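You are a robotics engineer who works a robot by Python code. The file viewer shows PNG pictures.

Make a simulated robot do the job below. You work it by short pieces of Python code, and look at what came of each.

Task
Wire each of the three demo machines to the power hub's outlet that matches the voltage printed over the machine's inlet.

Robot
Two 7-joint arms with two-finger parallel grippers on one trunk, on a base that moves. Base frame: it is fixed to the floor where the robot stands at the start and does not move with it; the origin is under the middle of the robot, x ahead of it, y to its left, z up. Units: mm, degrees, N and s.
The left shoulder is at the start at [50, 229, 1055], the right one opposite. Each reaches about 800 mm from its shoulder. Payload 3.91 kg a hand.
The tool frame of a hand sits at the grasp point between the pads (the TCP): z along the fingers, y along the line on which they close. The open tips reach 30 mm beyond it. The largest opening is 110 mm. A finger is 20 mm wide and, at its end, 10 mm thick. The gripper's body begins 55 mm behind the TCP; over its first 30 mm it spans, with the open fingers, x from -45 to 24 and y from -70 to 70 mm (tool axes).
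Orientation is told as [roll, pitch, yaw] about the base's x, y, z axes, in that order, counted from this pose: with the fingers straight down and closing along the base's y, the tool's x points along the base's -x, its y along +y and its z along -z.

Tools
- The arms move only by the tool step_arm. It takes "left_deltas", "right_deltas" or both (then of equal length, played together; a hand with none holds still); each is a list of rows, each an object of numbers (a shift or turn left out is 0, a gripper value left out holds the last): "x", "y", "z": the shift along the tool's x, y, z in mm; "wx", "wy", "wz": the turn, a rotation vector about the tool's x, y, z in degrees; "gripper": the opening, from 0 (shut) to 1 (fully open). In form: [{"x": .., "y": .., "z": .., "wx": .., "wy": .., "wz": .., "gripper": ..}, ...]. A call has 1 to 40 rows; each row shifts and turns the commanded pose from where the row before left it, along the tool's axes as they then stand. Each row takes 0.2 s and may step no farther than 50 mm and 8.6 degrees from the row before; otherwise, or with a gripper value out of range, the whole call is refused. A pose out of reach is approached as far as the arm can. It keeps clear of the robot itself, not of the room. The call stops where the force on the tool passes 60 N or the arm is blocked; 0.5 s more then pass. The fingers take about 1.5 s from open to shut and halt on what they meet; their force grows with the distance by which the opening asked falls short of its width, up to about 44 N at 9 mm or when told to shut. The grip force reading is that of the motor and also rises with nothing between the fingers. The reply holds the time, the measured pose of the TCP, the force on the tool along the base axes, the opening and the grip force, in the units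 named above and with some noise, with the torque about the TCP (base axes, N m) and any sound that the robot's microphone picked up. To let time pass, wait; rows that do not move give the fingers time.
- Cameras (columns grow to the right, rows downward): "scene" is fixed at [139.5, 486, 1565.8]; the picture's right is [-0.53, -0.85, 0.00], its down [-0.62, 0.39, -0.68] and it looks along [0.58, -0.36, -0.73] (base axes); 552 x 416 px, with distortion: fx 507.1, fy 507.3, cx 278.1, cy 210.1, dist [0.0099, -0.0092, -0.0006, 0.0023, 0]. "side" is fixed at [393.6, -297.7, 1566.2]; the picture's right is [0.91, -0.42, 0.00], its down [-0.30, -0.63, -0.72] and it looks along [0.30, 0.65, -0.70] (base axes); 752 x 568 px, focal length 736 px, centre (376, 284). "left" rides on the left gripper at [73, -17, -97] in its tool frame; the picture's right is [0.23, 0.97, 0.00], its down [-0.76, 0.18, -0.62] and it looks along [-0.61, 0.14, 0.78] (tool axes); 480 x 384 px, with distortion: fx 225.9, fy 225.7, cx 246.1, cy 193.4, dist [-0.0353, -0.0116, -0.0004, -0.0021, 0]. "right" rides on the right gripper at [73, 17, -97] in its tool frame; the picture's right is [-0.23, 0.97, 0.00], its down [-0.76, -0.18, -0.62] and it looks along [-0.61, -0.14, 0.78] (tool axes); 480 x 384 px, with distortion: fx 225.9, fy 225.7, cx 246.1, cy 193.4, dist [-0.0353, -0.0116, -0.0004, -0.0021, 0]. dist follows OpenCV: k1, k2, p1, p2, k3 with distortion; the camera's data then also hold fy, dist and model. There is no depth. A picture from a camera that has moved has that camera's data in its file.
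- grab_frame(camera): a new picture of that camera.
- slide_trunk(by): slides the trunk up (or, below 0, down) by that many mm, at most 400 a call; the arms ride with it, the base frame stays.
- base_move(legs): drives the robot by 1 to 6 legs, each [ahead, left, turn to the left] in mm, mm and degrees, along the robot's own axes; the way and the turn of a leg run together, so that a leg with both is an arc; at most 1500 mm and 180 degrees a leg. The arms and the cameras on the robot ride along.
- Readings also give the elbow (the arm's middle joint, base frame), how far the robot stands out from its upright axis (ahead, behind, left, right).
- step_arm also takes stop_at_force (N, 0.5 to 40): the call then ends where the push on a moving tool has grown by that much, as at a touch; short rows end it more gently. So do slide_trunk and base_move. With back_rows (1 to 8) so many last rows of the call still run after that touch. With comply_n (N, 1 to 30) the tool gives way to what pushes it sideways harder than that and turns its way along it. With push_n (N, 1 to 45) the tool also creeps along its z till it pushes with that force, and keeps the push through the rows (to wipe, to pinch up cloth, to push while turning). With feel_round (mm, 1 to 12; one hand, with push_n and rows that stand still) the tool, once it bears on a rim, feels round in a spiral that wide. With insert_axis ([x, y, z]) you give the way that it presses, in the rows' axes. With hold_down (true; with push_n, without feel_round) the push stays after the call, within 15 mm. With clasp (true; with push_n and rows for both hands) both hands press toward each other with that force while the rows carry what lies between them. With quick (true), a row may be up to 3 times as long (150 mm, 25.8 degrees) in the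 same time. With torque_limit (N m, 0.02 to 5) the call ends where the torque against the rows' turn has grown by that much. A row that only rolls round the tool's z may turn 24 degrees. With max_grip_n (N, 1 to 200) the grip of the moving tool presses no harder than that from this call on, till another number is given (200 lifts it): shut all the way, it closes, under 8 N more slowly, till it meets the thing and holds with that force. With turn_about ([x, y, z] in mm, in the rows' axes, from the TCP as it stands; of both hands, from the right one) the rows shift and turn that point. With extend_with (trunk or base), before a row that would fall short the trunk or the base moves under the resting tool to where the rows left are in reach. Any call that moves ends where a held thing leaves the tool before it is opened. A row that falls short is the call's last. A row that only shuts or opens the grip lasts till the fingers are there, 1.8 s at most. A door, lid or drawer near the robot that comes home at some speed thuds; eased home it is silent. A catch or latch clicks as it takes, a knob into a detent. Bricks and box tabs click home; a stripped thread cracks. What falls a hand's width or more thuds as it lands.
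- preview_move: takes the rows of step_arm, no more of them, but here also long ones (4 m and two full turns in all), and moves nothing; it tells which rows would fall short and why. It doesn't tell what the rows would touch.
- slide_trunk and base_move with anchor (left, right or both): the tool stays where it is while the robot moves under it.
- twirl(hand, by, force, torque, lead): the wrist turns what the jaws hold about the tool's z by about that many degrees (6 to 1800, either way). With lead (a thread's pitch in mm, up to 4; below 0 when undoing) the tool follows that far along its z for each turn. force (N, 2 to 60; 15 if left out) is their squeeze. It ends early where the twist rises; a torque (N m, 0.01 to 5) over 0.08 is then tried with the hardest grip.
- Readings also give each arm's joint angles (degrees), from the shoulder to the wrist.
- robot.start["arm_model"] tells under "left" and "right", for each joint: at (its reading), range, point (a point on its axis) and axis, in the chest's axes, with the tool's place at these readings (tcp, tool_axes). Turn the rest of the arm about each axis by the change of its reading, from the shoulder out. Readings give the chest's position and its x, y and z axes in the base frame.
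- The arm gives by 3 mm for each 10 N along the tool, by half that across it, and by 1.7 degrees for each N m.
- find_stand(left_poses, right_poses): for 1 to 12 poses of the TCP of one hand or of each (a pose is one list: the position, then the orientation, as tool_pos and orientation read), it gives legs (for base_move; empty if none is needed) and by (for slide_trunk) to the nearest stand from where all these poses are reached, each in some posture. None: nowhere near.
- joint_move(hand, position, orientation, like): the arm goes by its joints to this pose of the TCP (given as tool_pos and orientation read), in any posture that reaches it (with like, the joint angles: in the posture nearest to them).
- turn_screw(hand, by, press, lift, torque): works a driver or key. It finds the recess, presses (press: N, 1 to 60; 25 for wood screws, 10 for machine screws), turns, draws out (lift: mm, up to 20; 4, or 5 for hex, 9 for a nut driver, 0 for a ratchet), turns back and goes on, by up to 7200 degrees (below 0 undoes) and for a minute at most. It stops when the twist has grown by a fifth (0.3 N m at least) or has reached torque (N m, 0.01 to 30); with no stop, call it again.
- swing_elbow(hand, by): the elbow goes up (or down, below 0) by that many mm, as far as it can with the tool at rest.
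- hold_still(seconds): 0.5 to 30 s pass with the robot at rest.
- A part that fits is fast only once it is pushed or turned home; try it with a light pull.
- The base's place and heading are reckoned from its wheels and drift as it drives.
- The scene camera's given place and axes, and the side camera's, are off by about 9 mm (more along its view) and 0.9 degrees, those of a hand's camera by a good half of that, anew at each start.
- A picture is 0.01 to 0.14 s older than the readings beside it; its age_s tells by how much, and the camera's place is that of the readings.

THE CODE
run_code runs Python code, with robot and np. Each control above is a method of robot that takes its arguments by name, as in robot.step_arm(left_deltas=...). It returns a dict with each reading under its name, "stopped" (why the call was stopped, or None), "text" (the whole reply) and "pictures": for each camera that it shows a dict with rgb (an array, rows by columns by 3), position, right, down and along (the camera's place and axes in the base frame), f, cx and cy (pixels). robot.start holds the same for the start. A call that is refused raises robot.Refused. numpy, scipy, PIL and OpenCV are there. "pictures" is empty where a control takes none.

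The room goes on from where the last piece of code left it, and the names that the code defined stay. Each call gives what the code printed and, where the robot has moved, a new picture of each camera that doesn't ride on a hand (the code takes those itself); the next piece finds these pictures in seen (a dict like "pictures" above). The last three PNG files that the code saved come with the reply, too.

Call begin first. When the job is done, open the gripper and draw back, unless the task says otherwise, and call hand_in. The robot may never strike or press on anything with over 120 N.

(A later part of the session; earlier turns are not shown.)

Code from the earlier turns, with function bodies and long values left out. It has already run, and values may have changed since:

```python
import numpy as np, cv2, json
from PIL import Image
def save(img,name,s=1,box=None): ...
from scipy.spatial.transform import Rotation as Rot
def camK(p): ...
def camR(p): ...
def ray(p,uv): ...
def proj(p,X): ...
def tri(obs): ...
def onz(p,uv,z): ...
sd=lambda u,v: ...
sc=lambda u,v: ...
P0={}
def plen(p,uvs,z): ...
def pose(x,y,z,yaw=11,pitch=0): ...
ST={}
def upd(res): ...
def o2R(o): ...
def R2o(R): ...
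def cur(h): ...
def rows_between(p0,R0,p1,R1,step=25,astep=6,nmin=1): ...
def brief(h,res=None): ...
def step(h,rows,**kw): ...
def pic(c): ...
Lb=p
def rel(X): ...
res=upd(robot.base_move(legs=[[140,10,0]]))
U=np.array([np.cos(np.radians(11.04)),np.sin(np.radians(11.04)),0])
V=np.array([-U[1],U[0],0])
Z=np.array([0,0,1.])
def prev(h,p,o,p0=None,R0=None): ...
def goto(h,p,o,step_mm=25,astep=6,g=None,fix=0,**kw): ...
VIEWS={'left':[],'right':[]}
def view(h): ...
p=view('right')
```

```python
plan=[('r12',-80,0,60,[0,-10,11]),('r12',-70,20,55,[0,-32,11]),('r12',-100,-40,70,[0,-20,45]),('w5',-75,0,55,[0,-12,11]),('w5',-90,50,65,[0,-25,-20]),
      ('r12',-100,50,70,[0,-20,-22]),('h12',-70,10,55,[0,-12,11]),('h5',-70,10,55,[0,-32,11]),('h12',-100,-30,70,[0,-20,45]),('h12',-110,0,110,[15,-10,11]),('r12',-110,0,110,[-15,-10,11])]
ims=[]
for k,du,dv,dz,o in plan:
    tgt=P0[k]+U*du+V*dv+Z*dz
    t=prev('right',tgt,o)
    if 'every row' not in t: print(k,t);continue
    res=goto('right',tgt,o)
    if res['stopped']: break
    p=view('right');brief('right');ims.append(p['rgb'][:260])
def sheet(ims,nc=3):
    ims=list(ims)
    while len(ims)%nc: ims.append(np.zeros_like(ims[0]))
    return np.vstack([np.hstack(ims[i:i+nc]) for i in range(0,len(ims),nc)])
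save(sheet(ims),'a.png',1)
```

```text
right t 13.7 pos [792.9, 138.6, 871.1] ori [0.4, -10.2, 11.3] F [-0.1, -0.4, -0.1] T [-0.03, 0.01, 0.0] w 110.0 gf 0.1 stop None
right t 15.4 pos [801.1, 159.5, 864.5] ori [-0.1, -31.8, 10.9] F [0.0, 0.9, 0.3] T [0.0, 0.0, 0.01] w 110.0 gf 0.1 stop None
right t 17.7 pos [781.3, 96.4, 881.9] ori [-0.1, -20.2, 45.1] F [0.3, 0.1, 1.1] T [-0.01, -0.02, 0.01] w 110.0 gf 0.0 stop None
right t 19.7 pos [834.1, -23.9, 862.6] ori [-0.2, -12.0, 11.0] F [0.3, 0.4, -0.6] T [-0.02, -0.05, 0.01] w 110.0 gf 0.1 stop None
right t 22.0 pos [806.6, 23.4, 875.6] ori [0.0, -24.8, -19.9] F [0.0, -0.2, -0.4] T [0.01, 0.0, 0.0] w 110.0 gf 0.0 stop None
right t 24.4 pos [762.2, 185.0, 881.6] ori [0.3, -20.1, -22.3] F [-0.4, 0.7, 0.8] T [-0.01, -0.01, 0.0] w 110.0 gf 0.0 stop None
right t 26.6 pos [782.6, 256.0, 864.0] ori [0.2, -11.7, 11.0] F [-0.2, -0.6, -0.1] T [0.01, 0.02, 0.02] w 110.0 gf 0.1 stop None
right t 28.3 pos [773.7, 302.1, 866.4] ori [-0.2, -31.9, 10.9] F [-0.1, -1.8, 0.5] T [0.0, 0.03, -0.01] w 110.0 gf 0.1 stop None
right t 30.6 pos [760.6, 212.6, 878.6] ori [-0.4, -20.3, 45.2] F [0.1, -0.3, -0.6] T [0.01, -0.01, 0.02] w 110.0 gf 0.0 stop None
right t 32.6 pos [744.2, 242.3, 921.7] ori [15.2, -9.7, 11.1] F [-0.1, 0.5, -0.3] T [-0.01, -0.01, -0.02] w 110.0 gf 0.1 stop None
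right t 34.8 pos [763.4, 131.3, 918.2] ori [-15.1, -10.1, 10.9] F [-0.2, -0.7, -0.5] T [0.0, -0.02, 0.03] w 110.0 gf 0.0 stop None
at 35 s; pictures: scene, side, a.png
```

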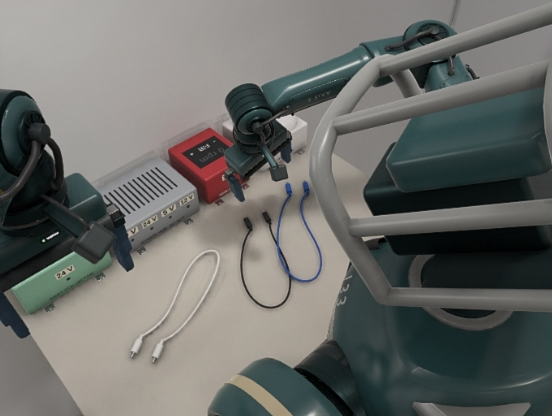

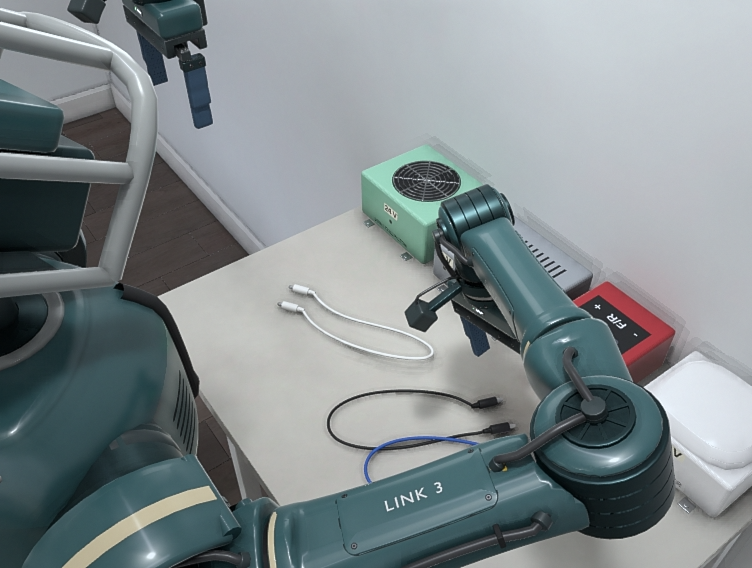

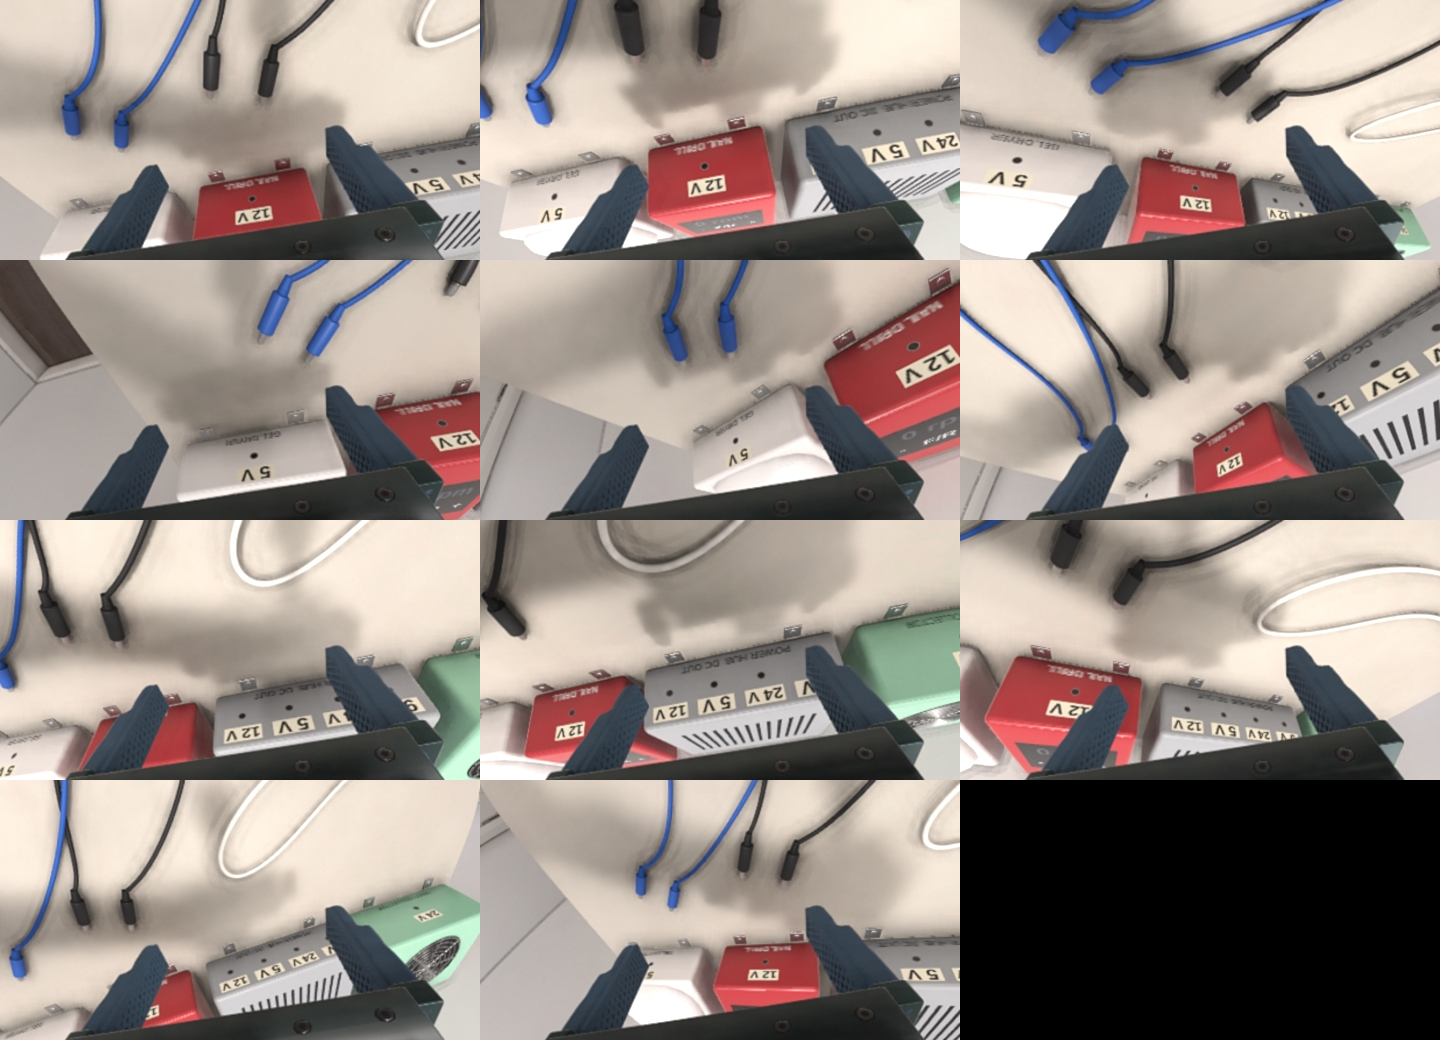

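```python
from scipy.optimize import least_squares
from scipy import ndimage as ndi
def blob(img,uv,rad=7,ch=0):
    g=img[...,ch].astype(float);u,v=int(round(uv[0])),int(round(uv[1]))
    s=ndi.gaussian_filter(g,1.0)
    w=s[v-3:v+4,u-3:u+4];j=np.unravel_index(np.argmin(w),w.shape);u+=j[1]-3;v+=j[0]-3
    w=g[v-rad:v+rad+1,u-rad:u+rad+1];bg=np.median(w);mn=s[v,u]
    a=np.clip((bg-w)/(bg-mn),0,1)
    lab,_=ndi.label(a>0.35);m=ndi.binary_dilation(lab==lab[rad,rad])
    a=np.clip(a-0.2,0,0.6)*m;yy,xx=np.mgrid[-rad:rad+1,-rad:rad+1]
    return np.array([u+(a*xx).sum()/a.sum(),v+(a*yy).sum()/a.sum()]),m.sum()
man={0:{'r12':(631/2.5,407/2.5),'h5':(960/2.5,345/2.5),'h24':(1057/2.5,327/2.5),'h9':(1152/2.5,310/2.5)},
1:{'r12':(253,199),'h5':(414,170),'h24':(461,162)},
2:{'r12':(704,166),'w5':(555,196),'h5':(877,132),'h24':(928,123)},
3:{'r12':(1195,188),'w5':(1017,160),'h12':(1273,199)},
4:{'w5':(254,455),'r12':(442,423)},
5:{'w5':(735,440),'r12':(913,346)},
6:{'r12':(1224,448),'h12':(1324,394),'h5':(1382,361)},
7:{'h12':(242,715),'h5':(289,707)},
8:{'r12':(571,712),'h12':(669,693),'h5':(714,684),'h24':(761,675)},
9:{'r12':(1075,691),'h12':(1187,709),'h5':(1224,715),'h24':(1256,720),'h9':(1283,724)},
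10:{'h12':(230,971),'h5':(263,960),'h24':(296,949),'g24':(416,908)},
11:{'r12':(765,962),'h5':(912,958),'h24':(953,957)}}
OBS={'right':[],'left':[]}
crops=[]
for i,d in man.items():
    for k,(u,v) in d.items():
        if i>0: u-=480*((i-1)%3);v-=260*((i-1)//3)
        img=VIEWS['right'][i]['rgb']
        c,n=blob(img,(u,v),rad=6 if u<472 else 4);OBS['right'].append((i,k,c))
def corr(p,x):
    q=dict(p);R=camR(p);q['position']=np.array(p['position'])+R@x[:3]
    R2=R@Rot.from_rotvec(np.radians(x[3:6])).as_matrix();q['right'],q['down'],q['along']=R2.T
    return q
CAL={}
def bundle(h,init,verbose=True):
    obs=OBS[h];ks=sorted({k for _,k,_ in obs})
    def f(x):
        r=[]
        for i,k,c in obs:
            j=ks.index(k);r+=list(proj(corr(VIEWS[h][i],x[:6]),x[6+3*j:9+3*j])-c)
        r+=list(x[:3]/4*0.3)+list(x[3:6]/0.5*0.3)
        for j,k in enumerate(ks): r+=list((x[6+3*j:9+3*j]-init[k])/100)
        return np.array(r)
    s=least_squares(f,np.r_[np.zeros(6),np.concatenate([init[k] for k in ks])],loss='soft_l1',f_scale=0.5)
    CAL[h]=s.x[:6];r=s.fun[:2*len(obs)].reshape(-1,2)
    cov=np.linalg.inv(s.jac.T@s.jac)*np.mean(r**2);sdv=np.sqrt(np.diag(cov))
    out={k:s.x[6+3*j:9+3*j] for j,k in enumerate(ks)}
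    if verbose:
        print('cal',np.round(s.x[:6],2).tolist(),np.round(sdv[:6],2).tolist(),'rms',np.sqrt(np.mean(r**2)))
        for j,k in enumerate(ks): print(k,out[k],sdv[6+3*j:9+3*j],'d',out[k]-init[k])
        print([(o[0],o[1],np.round(e,1).tolist()) for o,e in zip(obs,r) if np.abs(e).max()>0.6])
    return out
PR=bundle('right',P0)
```

```text
cal [4.89, -2.31, -3.42, -0.53, -0.28, -0.1] [3.01, 5.01, 2.17, 0.73, 0.63, 0.34] rms 1.606046121137875
g24 [803.  521.7 807.6] [ 61.9 124.4  81.4] d [ 2.1 -2.9 -2.8]
h12 [851.6 256.1 811.3] [2.5 2.1 5. ] d [-0.5 -5.8  1.5]
h24 [835.5 342.2 811.5] [3.1 2.7 4.3] d [ 0.  -6.4  1. ]
h5 [844.1 300.1 811.2] [3.3 2.4 4.7] d [ 0.7 -5.   0.9]
h9 [827.6 384.8 811.7] [17.5 26.  17. ] d [ 0.9 -7.5  1.4]
r12 [871.6 148.6 811.7] [1.8 2.2 4.4] d [-0.7 -5.2  1.1]
w5 [903.2 -13.7 810.9] [3.5 2.4 5.1] d [-1.9 -4.5  1.7]
[(0, 'h5', [0.8, -0.2]), (1, 'r12', [0.8, -0.6]), (1, 'h5', [0.7, -0.3]), (2, 'r12', [-1.3, 0.3]), (2, 'h5', [-0.7, 0.2]), (2, 'h24', [-1.2, 0.2]), (3, 'r12', [-0.3, 1.4]), (3, 'w5', [-0.6, 2.2]), (3, 'h12', [-0.0, 0.9]), (5, 'w5', [0.7, -0.4]), (5, 'r12', [0.9, 0.4]), (7, 'h12', [-0.9, -0.2]), (8, 'h12', [0.3, -0.7]), (8, 'h5', [0.9, -0.7]), (9, 'h12', [0.8, -0.0]), (9, 'h5', [0.9, 0.1]), (10, 'h12', [-0.2, 2.0]), (10, 'h5', [0.3, 2.1]), (10, 'h24', [-0.5, 2.1]), (11, 'r12', [-1.0, -0.5]), (11, 'h5', [-1.0, -0.3]), (11, 'h24', [11.5, 5.6])]
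at 35 s; pictures: none, as the robot has not moved
```

```python
OBS['right']=[o for o in OBS['right'] if not(o[0]==11 and o[1]=='h24')]
PR=bundle('right',P0)
np.set_printoptions(precision=2)
ref=VIEWS['right'][-1]
for i in range(6):
    if i>=3: upd(robot.hold_still(seconds=0.5))
    p=pic('right')
    print(p['position'],np.degrees(Rot.from_matrix(camR(ref).T@camR(p)).as_rotvec()),blob(p['rgb'],(285,182),6)[0],ST['right_tool_pos'],ST['right_orientation'],ST['robot x, y, heading'],ST['chest position'])
for p in VIEWS['right']:
    print(p['Rt'].T@(p['position']-p['tcp']),np.degrees(Rot.from_matrix((ref['Rt'].T@camR(ref)).T@p['Rt'].T@camR(p)).as_rotvec()))
```

```text
cal [5.53, -3.1, -3.09, -0.56, -0.43, -0.12] [1.27, 2.09, 0.89, 0.31, 0.26, 0.15] rms 0.7093483106022431
g24 [802.9 521.2 806.7] [27.5 54.9 36.1] d [ 1.9 -3.4 -3.6]
h12 [851.7 256.2 810.4] [1.1 0.9 2.1] d [-0.4 -5.7  0.6]
h24 [835.8 342.6 810.6] [1.3 1.1 1.7] d [ 0.3 -6.   0.1]
h5 [844.1 300.1 810.3] [1.4 1.  2. ] d [ 0.7 -5.   0.1]
h9 [826.7 383.1 811.8] [ 7.5 11.1  7.3] d [ 0.1 -9.2  1.4]
r12 [871.5 148.5 811. ] [0.8 0.9 1.8] d [-0.8 -5.3  0.4]
w5 [902.8 -13.6 810.4] [1.5 1.  2.1] d [-2.2 -4.5  1.2]
[(0, 'h5', [1.0, -0.2]), (0, 'h24', [0.7, -0.1]), (1, 'r12', [0.7, -0.5]), (1, 'h5', [0.8, -0.2]), (2, 'r12', [-1.6, 0.3]), (2, 'h5', [-0.6, 0.0]), (2, 'h24', [-0.9, 0.2]), (3, 'r12', [-0.4, 1.4]), (3, 'w5', [-0.4, 2.2]), (3, 'h12', [-0.0, 0.9]), (5, 'r12', [0.9, 0.3]), (7, 'h12', [-0.9, -0.1]), (7, 'h5', [-0.7, 0.2]), (8, 'h12', [0.2, -0.9]), (8, 'h5', [0.7, -0.8]), (9, 'h12', [0.8, -0.0]), (9, 'h5', [0.9, 0.1]), (10, 'h12', [-0.2, 2.1]), (10, 'h5', [0.2, 2.2]), (10, 'h24', [-0.4, 2.3]), (11, 'r12', [-0.8, -0.4]), (11, 'h5', [-0.6, -0.2])]
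[670.1 155.2 994.1] [-0. -0.  0.] [284.66 181.2 ] [763.4, 131.3, 918.2] [-15.1, -10.1, 10.9] [263.2, 173.0, 10.3] [262.1, 172.3, 1053.2]
[670.1 155.2 994.1] [-0. -0.  0.] [284.67 181.2 ] [763.4, 131.3, 918.2] [-15.1, -10.1, 10.9] [263.2, 173.0, 10.3] [262.1, 172.3, 1053.2]
[670.1 155.2 994.1] [-0. -0.  0.] [284.67 181.19] [763.4, 131.3, 918.2] [-15.1, -10.1, 10.9] [263.2, 173.0, 10.3] [262.1, 172.3, 1053.2]
[670.1 155.3 994.2] [0.   0.02 0.  ] [284.48 181.24] [763.4, 131.4, 918.2] [-15.1, -10.1, 10.9] [263.2, 173.0, 10.3] [262.1, 172.3, 1053.2]
[670.1 155.3 994.1] [ 0.    0.02 -0.  ] [284.39 181.27] [763.3, 131.5, 918.1] [-15.1, -10.1, 10.9] [263.2, 173.0, 10.3] [262.1, 172.3, 1053.2]
[670.1 155.3 994.1] [0.01 0.02 0.  ] [284.42 181.27] [763.3, 131.4, 918.2] [-15.1, -10.1, 10.9] [263.2, 173.0, 10.3] [262.1, 172.3, 1053.2]
[ 72.89  15.33 -96.13] [-0.02 -0.01  0.06]
[ 71.94  15.8  -96.66] [-0.16 -0.07 -0.01]
[ 71.78  17.78 -97.25] [ 0.12 -0.05  0.04]
[ 73.44  15.78 -94.6 ] [-0.09 -0.06 -0.04]
[ 72.08  16.17 -97.27] [ 0.   -0.13  0.01]
[ 72.62  15.57 -96.13] [-0.15 -0.04  0.03]
[ 71.86  16.14 -95.22] [-0.08  0.    0.03]
[ 72.39  17.46 -97.65] [-0.02 -0.05 -0.05]
[ 73.16  15.17 -96.95] [ 0.12  0.1  -0.03]
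[ 73.76  16.09 -96.49] [-0.02 -0.1  -0.04]
[ 75.82  15.64 -94.23] [-0.06 -0.22  0.03]
[ 72.44  16.25 -97.6 ] [-0. -0. -0.]
at 36 s; pictures: scene, side
```

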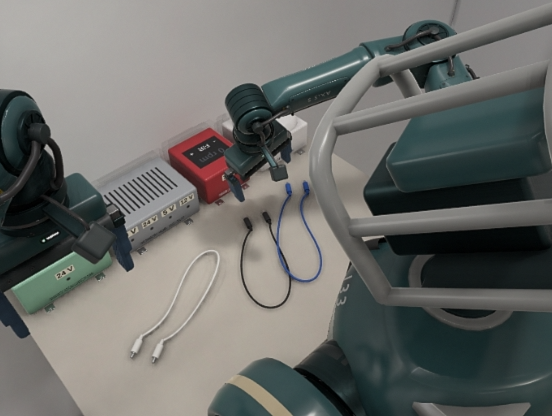

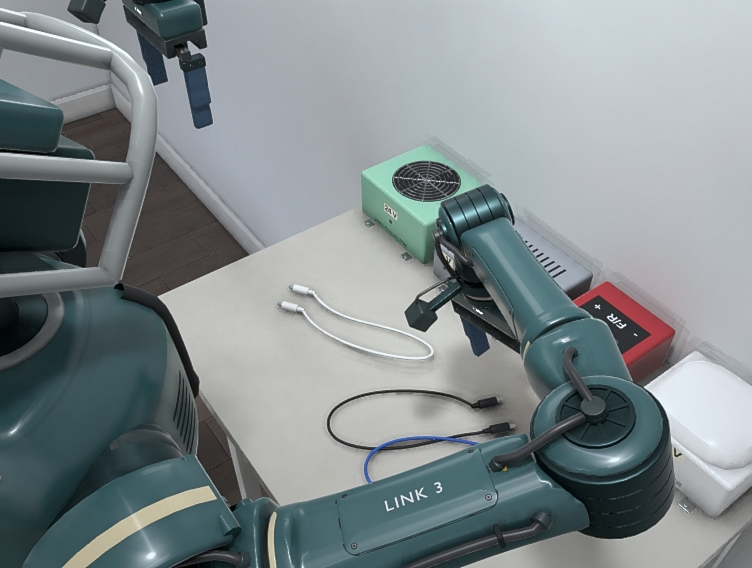

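```python
MOUNT={}
for h,sy in(('right',1),('left',-1)):
    vs=VIEWS[h] or None
    if vs:
        Rm=Rot.from_matrix([v['Rt'].T@camR(v) for v in vs]).mean().as_matrix()
        MOUNT[h]=(np.array([73,17.*sy,-97]),Rm);print(Rm)
for v in VIEWS['right']:
    v['pos_raw']=np.array(v['position']);v['R_raw']=camR(v)
def blend(h,a,b):
    for v in VIEWS[h]:
        v['position']=(1-a)*v['pos_raw']+a*(v['tcp']+v['Rt']@MOUNT[h][0])
        R2=v['Rt']@MOUNT[h][1];d=Rot.from_matrix(v['R_raw'].T@R2).as_rotvec()
        v['right'],v['down'],v['along']=(v['R_raw']@Rot.from_rotvec(b*d).as_matrix()).T
for a,b in[(0,0),(0.5,0.5),(1,0),(0,1),(1,1)]:
    blend('right',a,b);print(a,b);PR=bundle('right',P0)
```

```text
[[-0.23 -0.76 -0.61]
 [ 0.97 -0.18 -0.14]
 [-0.   -0.62  0.78]]
0 0
cal [5.53, -3.1, -3.09, -0.56, -0.43, -0.12] [1.27, 2.09, 0.89, 0.31, 0.26, 0.15] rms 0.7093483106022431
g24 [802.86 521.21 806.73] [27.47 54.88 36.09] d [ 1.94 -3.36 -3.64]
h12 [851.75 256.2  810.41] [1.09 0.9  2.05] d [-0.36 -5.71  0.6 ]
h24 [835.82 342.57 810.59] [1.3  1.14 1.73] d [ 0.34 -6.    0.11]
h5 [844.1  300.07 810.32] [1.36 1.01 1.98] d [ 0.68 -5.02  0.07]
h9 [826.72 383.13 811.76] [ 7.55 11.12  7.3 ] d [ 0.08 -9.2   1.43]
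r12 [871.51 148.53 810.98] [0.76 0.94 1.77] d [-0.76 -5.28  0.38]
w5 [902.77 -13.62 810.42] [1.49 1.01 2.14] d [-2.24 -4.47  1.21]
[(0, 'h5', [1.0, -0.2]), (0, 'h24', [0.7, -0.1]), (1, 'r12', [0.7, -0.5]), (1, 'h5', [0.8, -0.2]), (2, 'r12', [-1.6, 0.3]), (2, 'h5', [-0.6, 0.0]), (2, 'h24', [-0.9, 0.2]), (3, 'r12', [-0.4, 1.4]), (3, 'w5', [-0.4, 2.2]), (3, 'h12', [-0.0, 0.9]), (5, 'r12', [0.9, 0.3]), (7, 'h12', [-0.9, -0.1]), (7, 'h5', [-0.7, 0.2]), (8, 'h12', [0.2, -0.9]), (8, 'h5', [0.7, -0.8]), (9, 'h12', [0.8, -0.0]), (9, 'h5', [0.9, 0.1]), (10, 'h12', [-0.2, 2.1]), (10, 'h5', [0.2, 2.2]), (10, 'h24', [-0.4, 2.3]), (11, 'r12', [-0.8, -0.4]), (11, 'h5', [-0.6, -0.2])]
0.5 0.5
cal [5.72, 0.16, -3.83, -0.31, -0.45, -0.08] [0.61, 1.09, 0.48, 0.16, 0.13, 0.08] rms 0.415056151924946
g24 [804.84 522.56 810.26] [15.9  32.11 21.11] d [ 3.92 -2.   -0.1 ]
h12 [851.43 256.54 813.51] [0.58 0.47 1.08] d [-0.68 -5.37  3.7 ]
h24 [836.25 343.2  812.95] [0.65 0.63 1.02] d [ 0.76 -5.37  2.47]
h5 [844.54 300.38 812.69] [0.61 0.52 1.06] d [ 1.13 -4.71  2.44]
h9 [827.45 384.64 813.95] [4.41 6.5  4.26] d [ 0.82 -7.69  3.62]
r12 [871.6  148.95 813.58] [0.39 0.45 0.93] d [-0.67 -4.86  2.97]
w5 [901.69 -13.19 813.34] [0.77 0.52 1.12] d [-3.32 -4.05  4.13]
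[(3, 'r12', [-0.6, 1.0]), (3, 'w5', [-0.3, 1.1]), (3, 'h12', [-0.0, 0.7]), (4, 'w5', [-0.0, -0.7]), (6, 'h5', [-0.7, 0.1]), (8, 'h12', [0.1, -0.6]), (8, 'h5', [0.6, -0.9]), (8, 'h24', [0.0, -0.8]), (9, 'h12', [0.7, -0.1]), (10, 'h24', [-0.6, 0.7]), (11, 'r12', [-1.1, -0.2]), (11, 'h5', [-0.7, -0.1])]
1 0
cal [6.18, 1.05, -2.85, -0.05, -0.83, 0.02] [0.71, 1.2, 0.51, 0.18, 0.14, 0.08] rms 0.4684200680228679
g24 [807.39 521.28 810.24] [18.04 36.12 24.14] d [ 6.47 -3.29 -0.12]
h12 [852.62 256.08 812.88] [0.72 0.52 1.06] d [ 0.52 -5.83  3.07]
h24 [838.76 343.93 811.32] [0.71 0.69 1.05] d [ 3.28 -4.64  0.84]
h5 [846.3  300.16 811.42] [0.65 0.54 1.07] d [ 2.89 -4.93  1.17]
h9 [830.96 387.28 811.49] [5.21 7.62 5.03] d [ 4.32 -5.04  1.16]
r12 [872.52 148.34 812.82] [0.55 0.49 0.99] d [ 0.25 -5.47  2.21]
w5 [901.07 -13.92 813.51] [1.28 0.55 1.34] d [-3.94 -4.78  4.29]
[(2, 'r12', [0.5, 1.2]), (2, 'w5', [0.8, 1.4]), (3, 'r12', [-1.0, 0.0]), (5, 'r12', [-0.7, -0.9]), (6, 'r12', [0.6, 0.0]), (6, 'h5', [-1.2, -0.0]), (7, 'h12', [0.6, 1.0]), (7, 'h5', [1.0, 0.9]), (8, 'h5', [-0.0, -0.8]), (8, 'h24', [-0.1, -0.8]), (11, 'r12', [-0.6, 0.4])]
0 1
cal [5.49, -1.85, -4.15, -0.59, -0.25, -0.05] [1.53, 2.54, 1.09, 0.4, 0.31, 0.19] rms 0.8016607382773504
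g24 [802.57 523.07 809.31] [30.79 62.17 40.36] d [ 1.64 -1.5  -1.05]
h12 [850.97 256.6  812.64] [1.38 1.18 2.46] d [-1.14 -5.31  2.83]
h24 [834.63 342.3  813.3 ] [1.53 1.41 2.03] d [-0.85 -6.27  2.81]
h5 [843.52 300.5  812.58] [1.56 1.29 2.32] d [ 0.11 -4.59  2.33]
h9 [825.43 382.63 814.56] [ 8.71 12.83  8.36] d [-1.21 -9.7   4.23]
r12 [870.65 149.08 813.21] [0.91 1.22 2.09] d [-1.62 -4.73  2.6 ]
w5 [902.47 -12.79 812.31] [1.8  1.25 2.53] d [-2.54 -3.64  3.1 ]
[(0, 'h5', [1.1, -0.2]), (0, 'h24', [0.8, -0.2]), (1, 'h5', [0.8, -0.0]), (2, 'r12', [-1.5, 0.0]), (2, 'h24', [-0.9, 0.2]), (3, 'r12', [-0.1, 1.9]), (3, 'w5', [-0.3, 3.1]), (3, 'h12', [0.0, 1.1]), (4, 'w5', [-0.0, -0.6]), (4, 'r12', [-0.4, -0.9]), (5, 'w5', [0.6, 0.0]), (5, 'r12', [1.0, 0.6]), (7, 'h12', [-1.1, -0.3]), (7, 'h5', [-0.6, 0.0]), (8, 'h12', [0.7, -1.0]), (8, 'h5', [1.3, -0.9]), (9, 'r12', [0.1, 0.7]), (9, 'h12', [0.7, 0.2]), (9, 'h5', [0.8, 0.4]), (10, 'h12', [-0.8, 1.8]), (10, 'h5', [-0.3, 1.9]), (10, 'h24', [-1.1, 2.0]), (11, 'r12', [-1.2, -0.8]), (11, 'h5', [-0.8, -0.5])]
1 1
cal [5.85, 2.54, -3.53, 0.04, -0.67, 0.07] [0.74, 1.34, 0.56, 0.19, 0.15, 0.09] rms 0.4732163593740918
g24 [806.95 522.84 812.21] [18.03 36.62 24.22] d [ 6.02 -1.72  1.85]
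h12 [851.9  256.1  814.72] [0.64 0.53 1.19] d [-0.21 -5.82  4.91]
h24 [837.8  343.4  813.57] [0.77 0.72 1.14] d [ 2.32 -5.17  3.09]
h5 [845.58 300.01 813.47] [0.74 0.6  1.18] d [ 2.17 -5.08  3.22]
h9 [829.86 386.53 813.73] [5.24 7.7  5.08] d [ 3.22 -5.8   3.4 ]
r12 [871.78 148.56 814.55] [0.59 0.53 1.13] d [-0.49 -5.25  3.94]
w5 [900.83 -13.51 814.58] [1.26 0.57 1.42] d [-4.18 -4.36  5.37]
[(2, 'r12', [0.5, 0.8]), (2, 'w5', [0.7, 0.6]), (3, 'r12', [-0.8, 0.4]), (4, 'w5', [-0.0, -1.0]), (4, 'r12', [0.5, -1.0]), (5, 'r12', [-0.7, -0.7]), (6, 'h5', [-1.2, 0.2]), (7, 'h12', [0.4, 0.7]), (7, 'h5', [0.8, 0.7]), (8, 'h5', [0.3, -1.0]), (8, 'h24', [0.1, -0.9]), (10, 'h12', [-0.9, -0.4]), (10, 'h5', [-0.7, -0.3]), (10, 'h24', [-0.8, -0.1]), (11, 'r12', [-0.9, 0.1])]
at 36 s; pictures: none, as the robot has not moved
```

```python
blend('right',0.6,0.5);PR=bundle('right',P0)
def view(h,hold=True):
    if hold: upd(robot.hold_still(seconds=0.5))
    p=dict(pic(h));p['tcp'],p['Rt']=cur(h);p['w']=ST[h+'_gripper_width'];p['pos_raw']=np.array(p['position']);p['R_raw']=camR(p)
    if h in MOUNT:
        p['position']=0.4*p['pos_raw']+0.6*(p['tcp']+p['Rt']@MOUNT[h][0])
        R2=p['Rt']@MOUNT[h][1];d=Rot.from_matrix(p['R_raw'].T@R2).as_rotvec()
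        p['right'],p['down'],p['along']=(p['R_raw']@Rot.from_rotvec(0.5*d).as_matrix()).T
    VIEWS[h].append(p);return p
def cv_(h,i): return corr(VIEWS[h][i],CAL[h])
def rectify(p,c,e1,e2,w,hh,res=0.15):
    # plane image: columns along e1, rows along e2, centred at c
    a=(np.arange(int(w/res))-int(w/res)/2+.5)*res;b=(np.arange(int(hh/res))-int(hh/res)/2+.5)*res
    A,B=np.meshgrid(a,b);X=c+A[...,None]*e1+B[...,None]*e2
    uv=proj(p,X.reshape(-1,3)).reshape(len(b),len(a),2).astype(np.float32)
    return cv2.remap(p['rgb'],uv[...,0],uv[...,1],cv2.INTER_CUBIC)
def grid(im,res,stepmm=10):
    im=im.copy();H,W=im.shape[:2]
    for k in range(-30,31):
        x=int(W/2+k*stepmm/res);y=int(H/2+k*stepmm/res)
        col=(255,0,0) if k==0 else (0,200,0)
        if 0<=x<W: im[::4,x]=col
        if 0<=y<H: im[y,::4]=col
    return im
X_,Y_=np.array([1.,0,0]),np.array([0,1.,0])
ims=[grid(rectify(cv_('right',i),np.array([770,145,784.]),-Y_,-X_,90,80,0.2),0.2) for i in(0,1,3,6,7,10)]
save(sheet(ims),'a.png')
ims=[grid(rectify(cv_('right',i),np.array([800,20,784.]),-Y_,-X_,90,80,0.2),0.2) for i in(0,1,3,4,5,11)]
save(sheet(ims),'b.png')
```

```text
cal [5.78, 0.61, -3.78, -0.25, -0.5, -0.07] [0.55, 1.0, 0.43, 0.15, 0.11, 0.07] rms 0.38672291459292957
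g24 [805.31 522.54 810.56] [14.8  29.91 19.7 ] d [ 4.38 -2.03  0.2 ]
h12 [851.55 256.49 813.74] [0.53 0.42 0.96] d [-0.56 -5.43  3.93]
h24 [836.58 343.32 812.99] [0.59 0.57 0.93] d [ 1.1  -5.25  2.51]
h5 [844.74 300.31 812.82] [0.55 0.47 0.95] d [ 1.32 -4.78  2.57]
h9 [827.84 384.93 813.96] [4.11 6.07 3.97] d [ 1.21 -7.4   3.63]
r12 [871.72 148.89 813.76] [0.37 0.4  0.84] d [-0.55 -4.92  3.15]
w5 [901.51 -13.26 813.6 ] [0.74 0.47 1.02] d [-3.5  -4.11  4.38]
[(2, 'r12', [-0.2, 0.7]), (3, 'r12', [-0.7, 0.8]), (3, 'w5', [-0.3, 0.8]), (3, 'h12', [-0.1, 0.6]), (4, 'w5', [-0.0, -0.8]), (6, 'h5', [-0.8, 0.1]), (8, 'h5', [0.4, -1.0]), (8, 'h24', [0.0, -0.8]), (11, 'r12', [-1.0, -0.1]), (11, 'h5', [-0.6, -0.1])]
at 36 s; pictures: a.png, b.png
```

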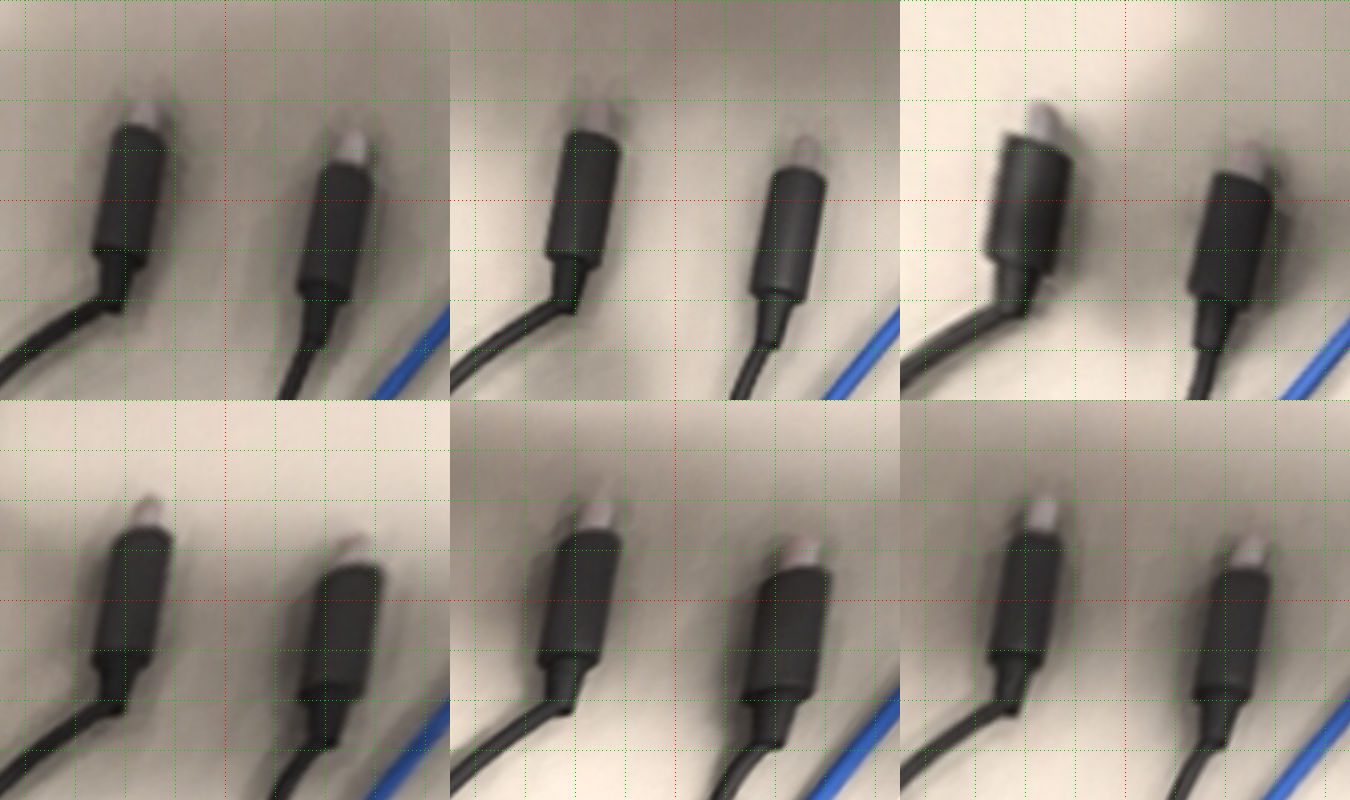

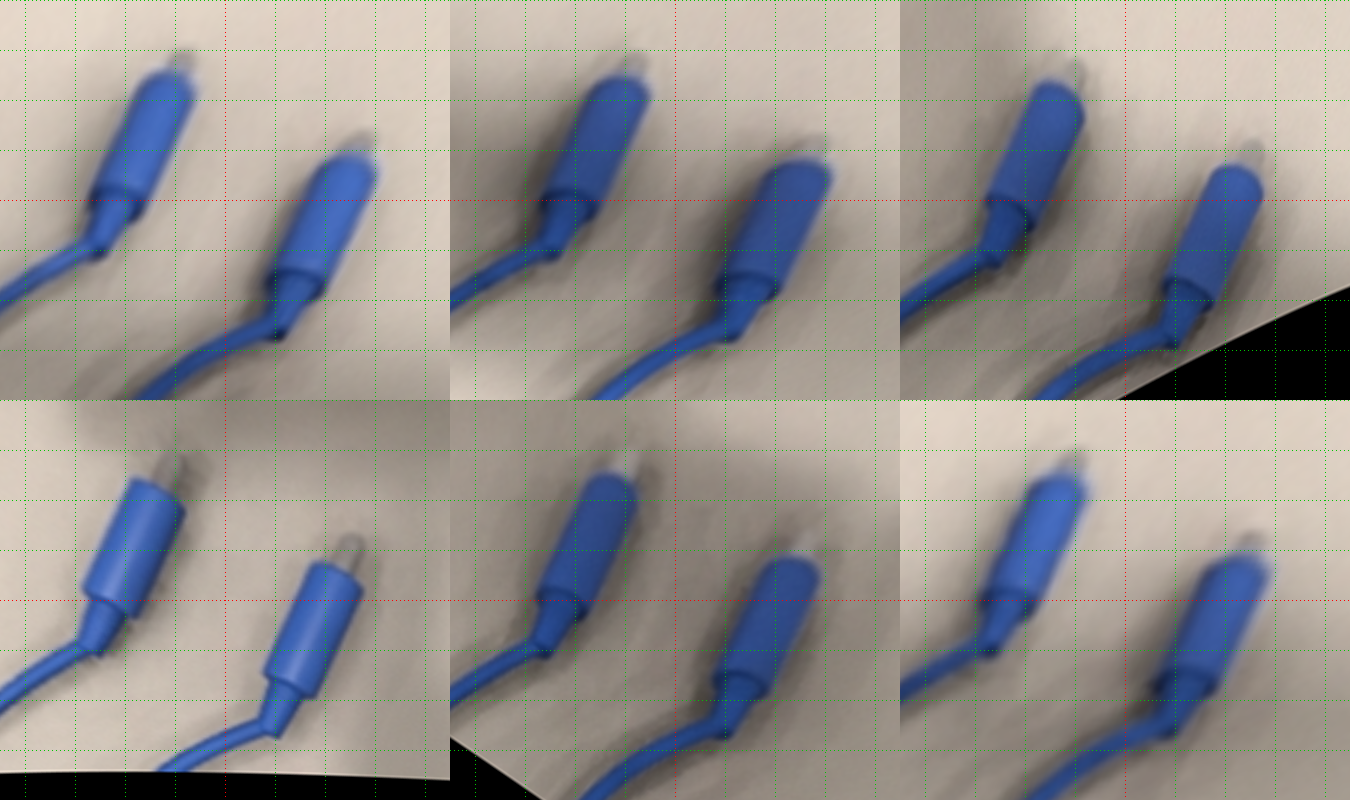

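```python
CMD={h:cur(h) for h in('left','right')}
def step(h,rows,gain=0.35,**kw):
    res=upd(robot.step_arm(**{h+'_deltas':rows},**kw))
    p,R=CMD[h];p=p.copy()
    for r_ in rows:
        p=p+R@np.array([r_.get(k,0) for k in'xyz'],float)
        R=R@Rot.from_rotvec(np.radians([r_.get(k,0) for k in('wx','wy','wz')])).as_matrix()
    pm,Rm=cur(h);dv=Rot.from_matrix(R.T@Rm).as_rotvec()
    if res['stopped'] or 'push_n' in kw or np.linalg.norm(pm-p)>4 or np.degrees(np.linalg.norm(dv))>2: CMD[h]=(pm,Rm)
    else: CMD[h]=(p+gain*(pm-p),R@Rot.from_rotvec(gain*dv).as_matrix())
    return res
def goto(h,p,o=None,step_mm=25,astep=6,g=None,still=0,**kw):
    p=np.array(p,float);p0,R0=CMD[h]
    R=R0 if o is None else (o2R(o) if np.ndim(o)==1 else o)
    rows=rows_between(p0,R0,p,R,step_mm,astep)+[{'x':0.} for _ in range(still)]
    if g is not None:
        for r_ in rows: r_['gripper']=g
    while rows:
        res=step(h,rows[:40],**kw);rows=rows[40:]
        if res['stopped']: print('STOPPED',res['stopped']);return res
    return res
goto('right',[795,212,850],[0,-10,-10],g=30/110,still=3);brief('right')
pv=view('right');save(pv['rgb'],'a.png',2.5)
goto('right',[795,212,818],step_mm=12,still=2);brief('right')
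res=goto('right',[795,212,804],step_mm=0.6,stop_at_force=2.5);print(res['text'])
```

```text
right t 38.0 pos [795.5, 210.6, 849.2] ori [0.1, -10.0, -10.0] F [0.0, 0.3, 0.0] T [0.0, 0.0, 0.01] w 30.3 gf 0.0 stop None
right t 39.6 pos [794.8, 211.1, 819.4] ori [0.1, -10.0, -10.0] F [0.2, -0.2, 0.0] T [-0.01, -0.02, -0.02] w 30.3 gf 0.0 stop None
STOPPED stopped in row 17 (right hand): the force on the tool changed by as much as was asked; the commanded pose now lies on the row's line, as far along as the tool got
t: 43.4
left_tool_pos: [514.4, 504.2, 1139.8]
left_orientation: [-0.1, -0.1, 10.6]
left_wrist_force: [-0.4, 0.2, 0.5]
left_wrist_torque: [-0.05, -0.01, 0.04]
left_gripper_width: 110.1
left_grip_force: 0.0
left_joint angles: [-17.2, 121.9, 57.5, 110.9, -46.2, 108.0, -130.8]
left_elbow: [287.8, 666.9, 1222.8]
right_tool_pos: [794.4, 212.7, 811.2]
right_orientation: [0.1, -10.0, -10.0]
right_wrist_force: [-0.1, -0.2, 1.0]
right_wrist_torque: [-0.02, 0.01, 0.02]
right_gripper_width: 30.3
right_grip_force: 0.1
right_joint angles: [93.7, 16.2, -106.2, 81.2, -94.3, 74.7, -93.4]
right_elbow: [664.1, -56.9, 1072.6]
right joints allow a turn about the tool's z of: [270.0, -70.0]
trunk travel left (down, up): [-277.0, 226.0]
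robot x, y, heading: [263.2, 173.0, 10.3]
stands out: [568.0, 295.0, 555.0, 365.0]
chest position: [261.3, 173.4, 1057.0]
chest axes: [[0.9837, 0.1797, 0.0], [-0.1797, 0.9837, 0.0], [0.0, 0.0, 1.0]]
stopped in row 17 (right hand): the force on the tool changed by as much as was asked; the commanded pose now lies on the row's line, as far along as the tool got
at 43 s; pictures: scene, side, a.png
```

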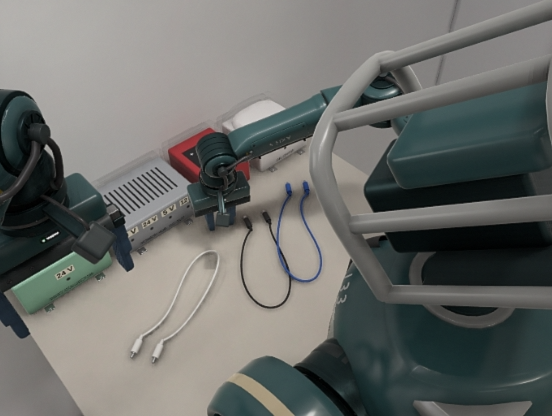

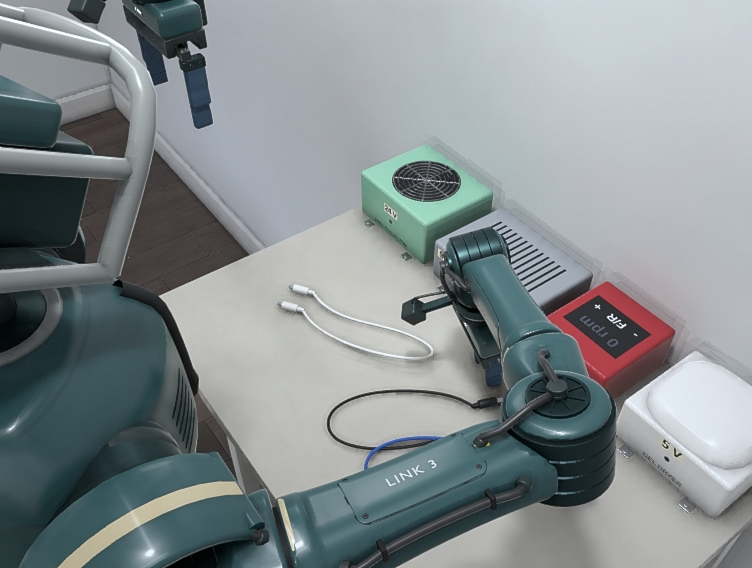

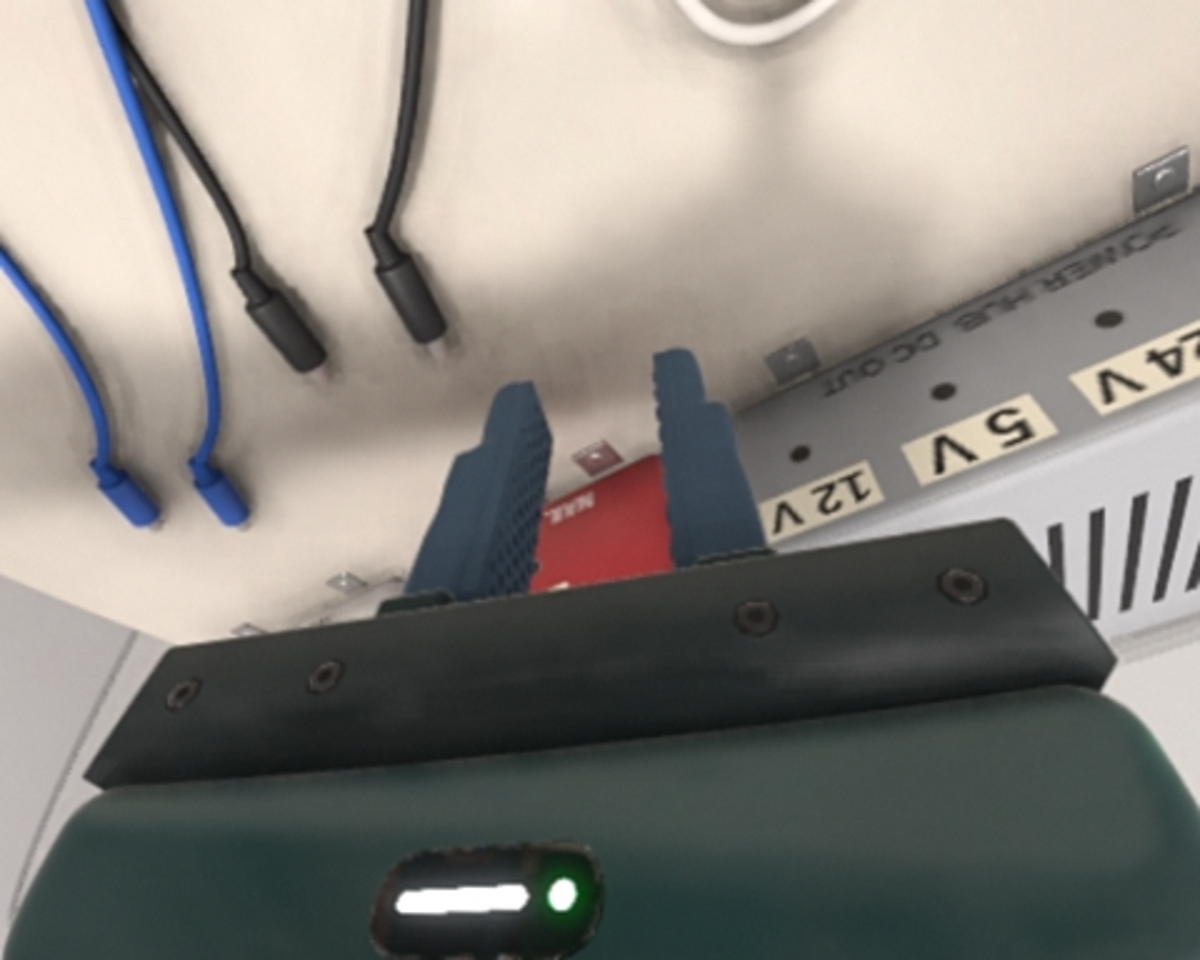

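```python
goto('right',[795,212,845],step_mm=12)
def dirv(yaw): return np.array([np.cos(np.radians(yaw)),np.sin(np.radians(yaw)),0])
PL={'blkA':(np.array([770.4,164,784.5]),-10.4),'blkB':(np.array([763.8,122.8,784.5]),-10.2),'bluA':(np.array([809.9,38.2,784.5]),-24.6),'bluB':(np.array([793.7,2.3,784.5]),-23.3)}
def camtool(h):
    t,Rm=MOUNT[h];b=VIEWS[h][0]
    q={k:b[k] for k in('f','fy','cx','cy','dist')};q['position']=t;q['right'],q['down'],q['along']=Rm.T
    return corr(q,CAL[h])
def draw(p,box,s,lines):
    im=np.array(Image.fromarray(p['rgb'][box[1]:box[3],box[0]:box[2]]).resize(((box[2]-box[0])*s,(box[3]-box[1])*s),Image.BICUBIC))
    for cam,X,col in lines:
        uv=np.atleast_2d(proj(cam,X));uv=(uv-[box[0],box[1]]+.5)*s-.5
        cv2.polylines(im,[np.round(uv*16).astype(np.int32)],False,col,1,cv2.LINE_AA,4)
    return im
def fingers(h,w):
    c=camtool(h);L=[]
    for s in(1,-1):
        y=s*w/2;L.append((c,[[10,y,-40],[10,y,30],[-10,y,30],[-10,y,-40]],(255,255,0)))
        L.append((c,[[10,y,30],[10,y+10*s,30],[10,y+10*s,10]],(255,255,0)))
    return L
def circ(c,a,r):
    a=np.array(a,float);e1=np.cross(a,[0.01,0.02,1]) if abs(a[2])<.9 else np.cross(a,[0,1,0]);e1/=np.linalg.norm(e1);e2=np.cross(a,e1)
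    t=np.linspace(0,2*np.pi,25)[:,None];return c+r*(np.cos(t)*e1+np.sin(t)*e2)
def plugL(cam,c,a,col=(0,255,0)):
    return [(cam,circ(c+a*d,a,r),col) for d,r in[(-12,5.4),(12,5.4),(21.5,2.75),(-23,2.4)]]
c,yw=PL['blkB']
goto('right',c+Z*55-dirv(yw)*6,[0,-10,yw],g=20/110,still=3);brief('right')
p=view('right');q=corr(p,CAL['right'])
L=fingers('right',p['w'])
for k,(c,yw) in PL.items(): L+=plugL(q,c,dirv(yw))
save(draw(p,(130,50,330,250),5,L),'a.png')
p1=VIEWS['right'][2]
save(draw(p1,(90,100,430,260),4,fingers('right',110)),'b.png')
```

```text
right t 45.9 pos [757.9, 123.7, 839.2] ori [0.0, -10.0, -9.8] F [-0.3, -0.4, 1.0] T [0.01, 0.03, -0.02] w 20.2 gf 0.1 stop None
at 46 s; pictures: scene, side, a.png, b.png
```

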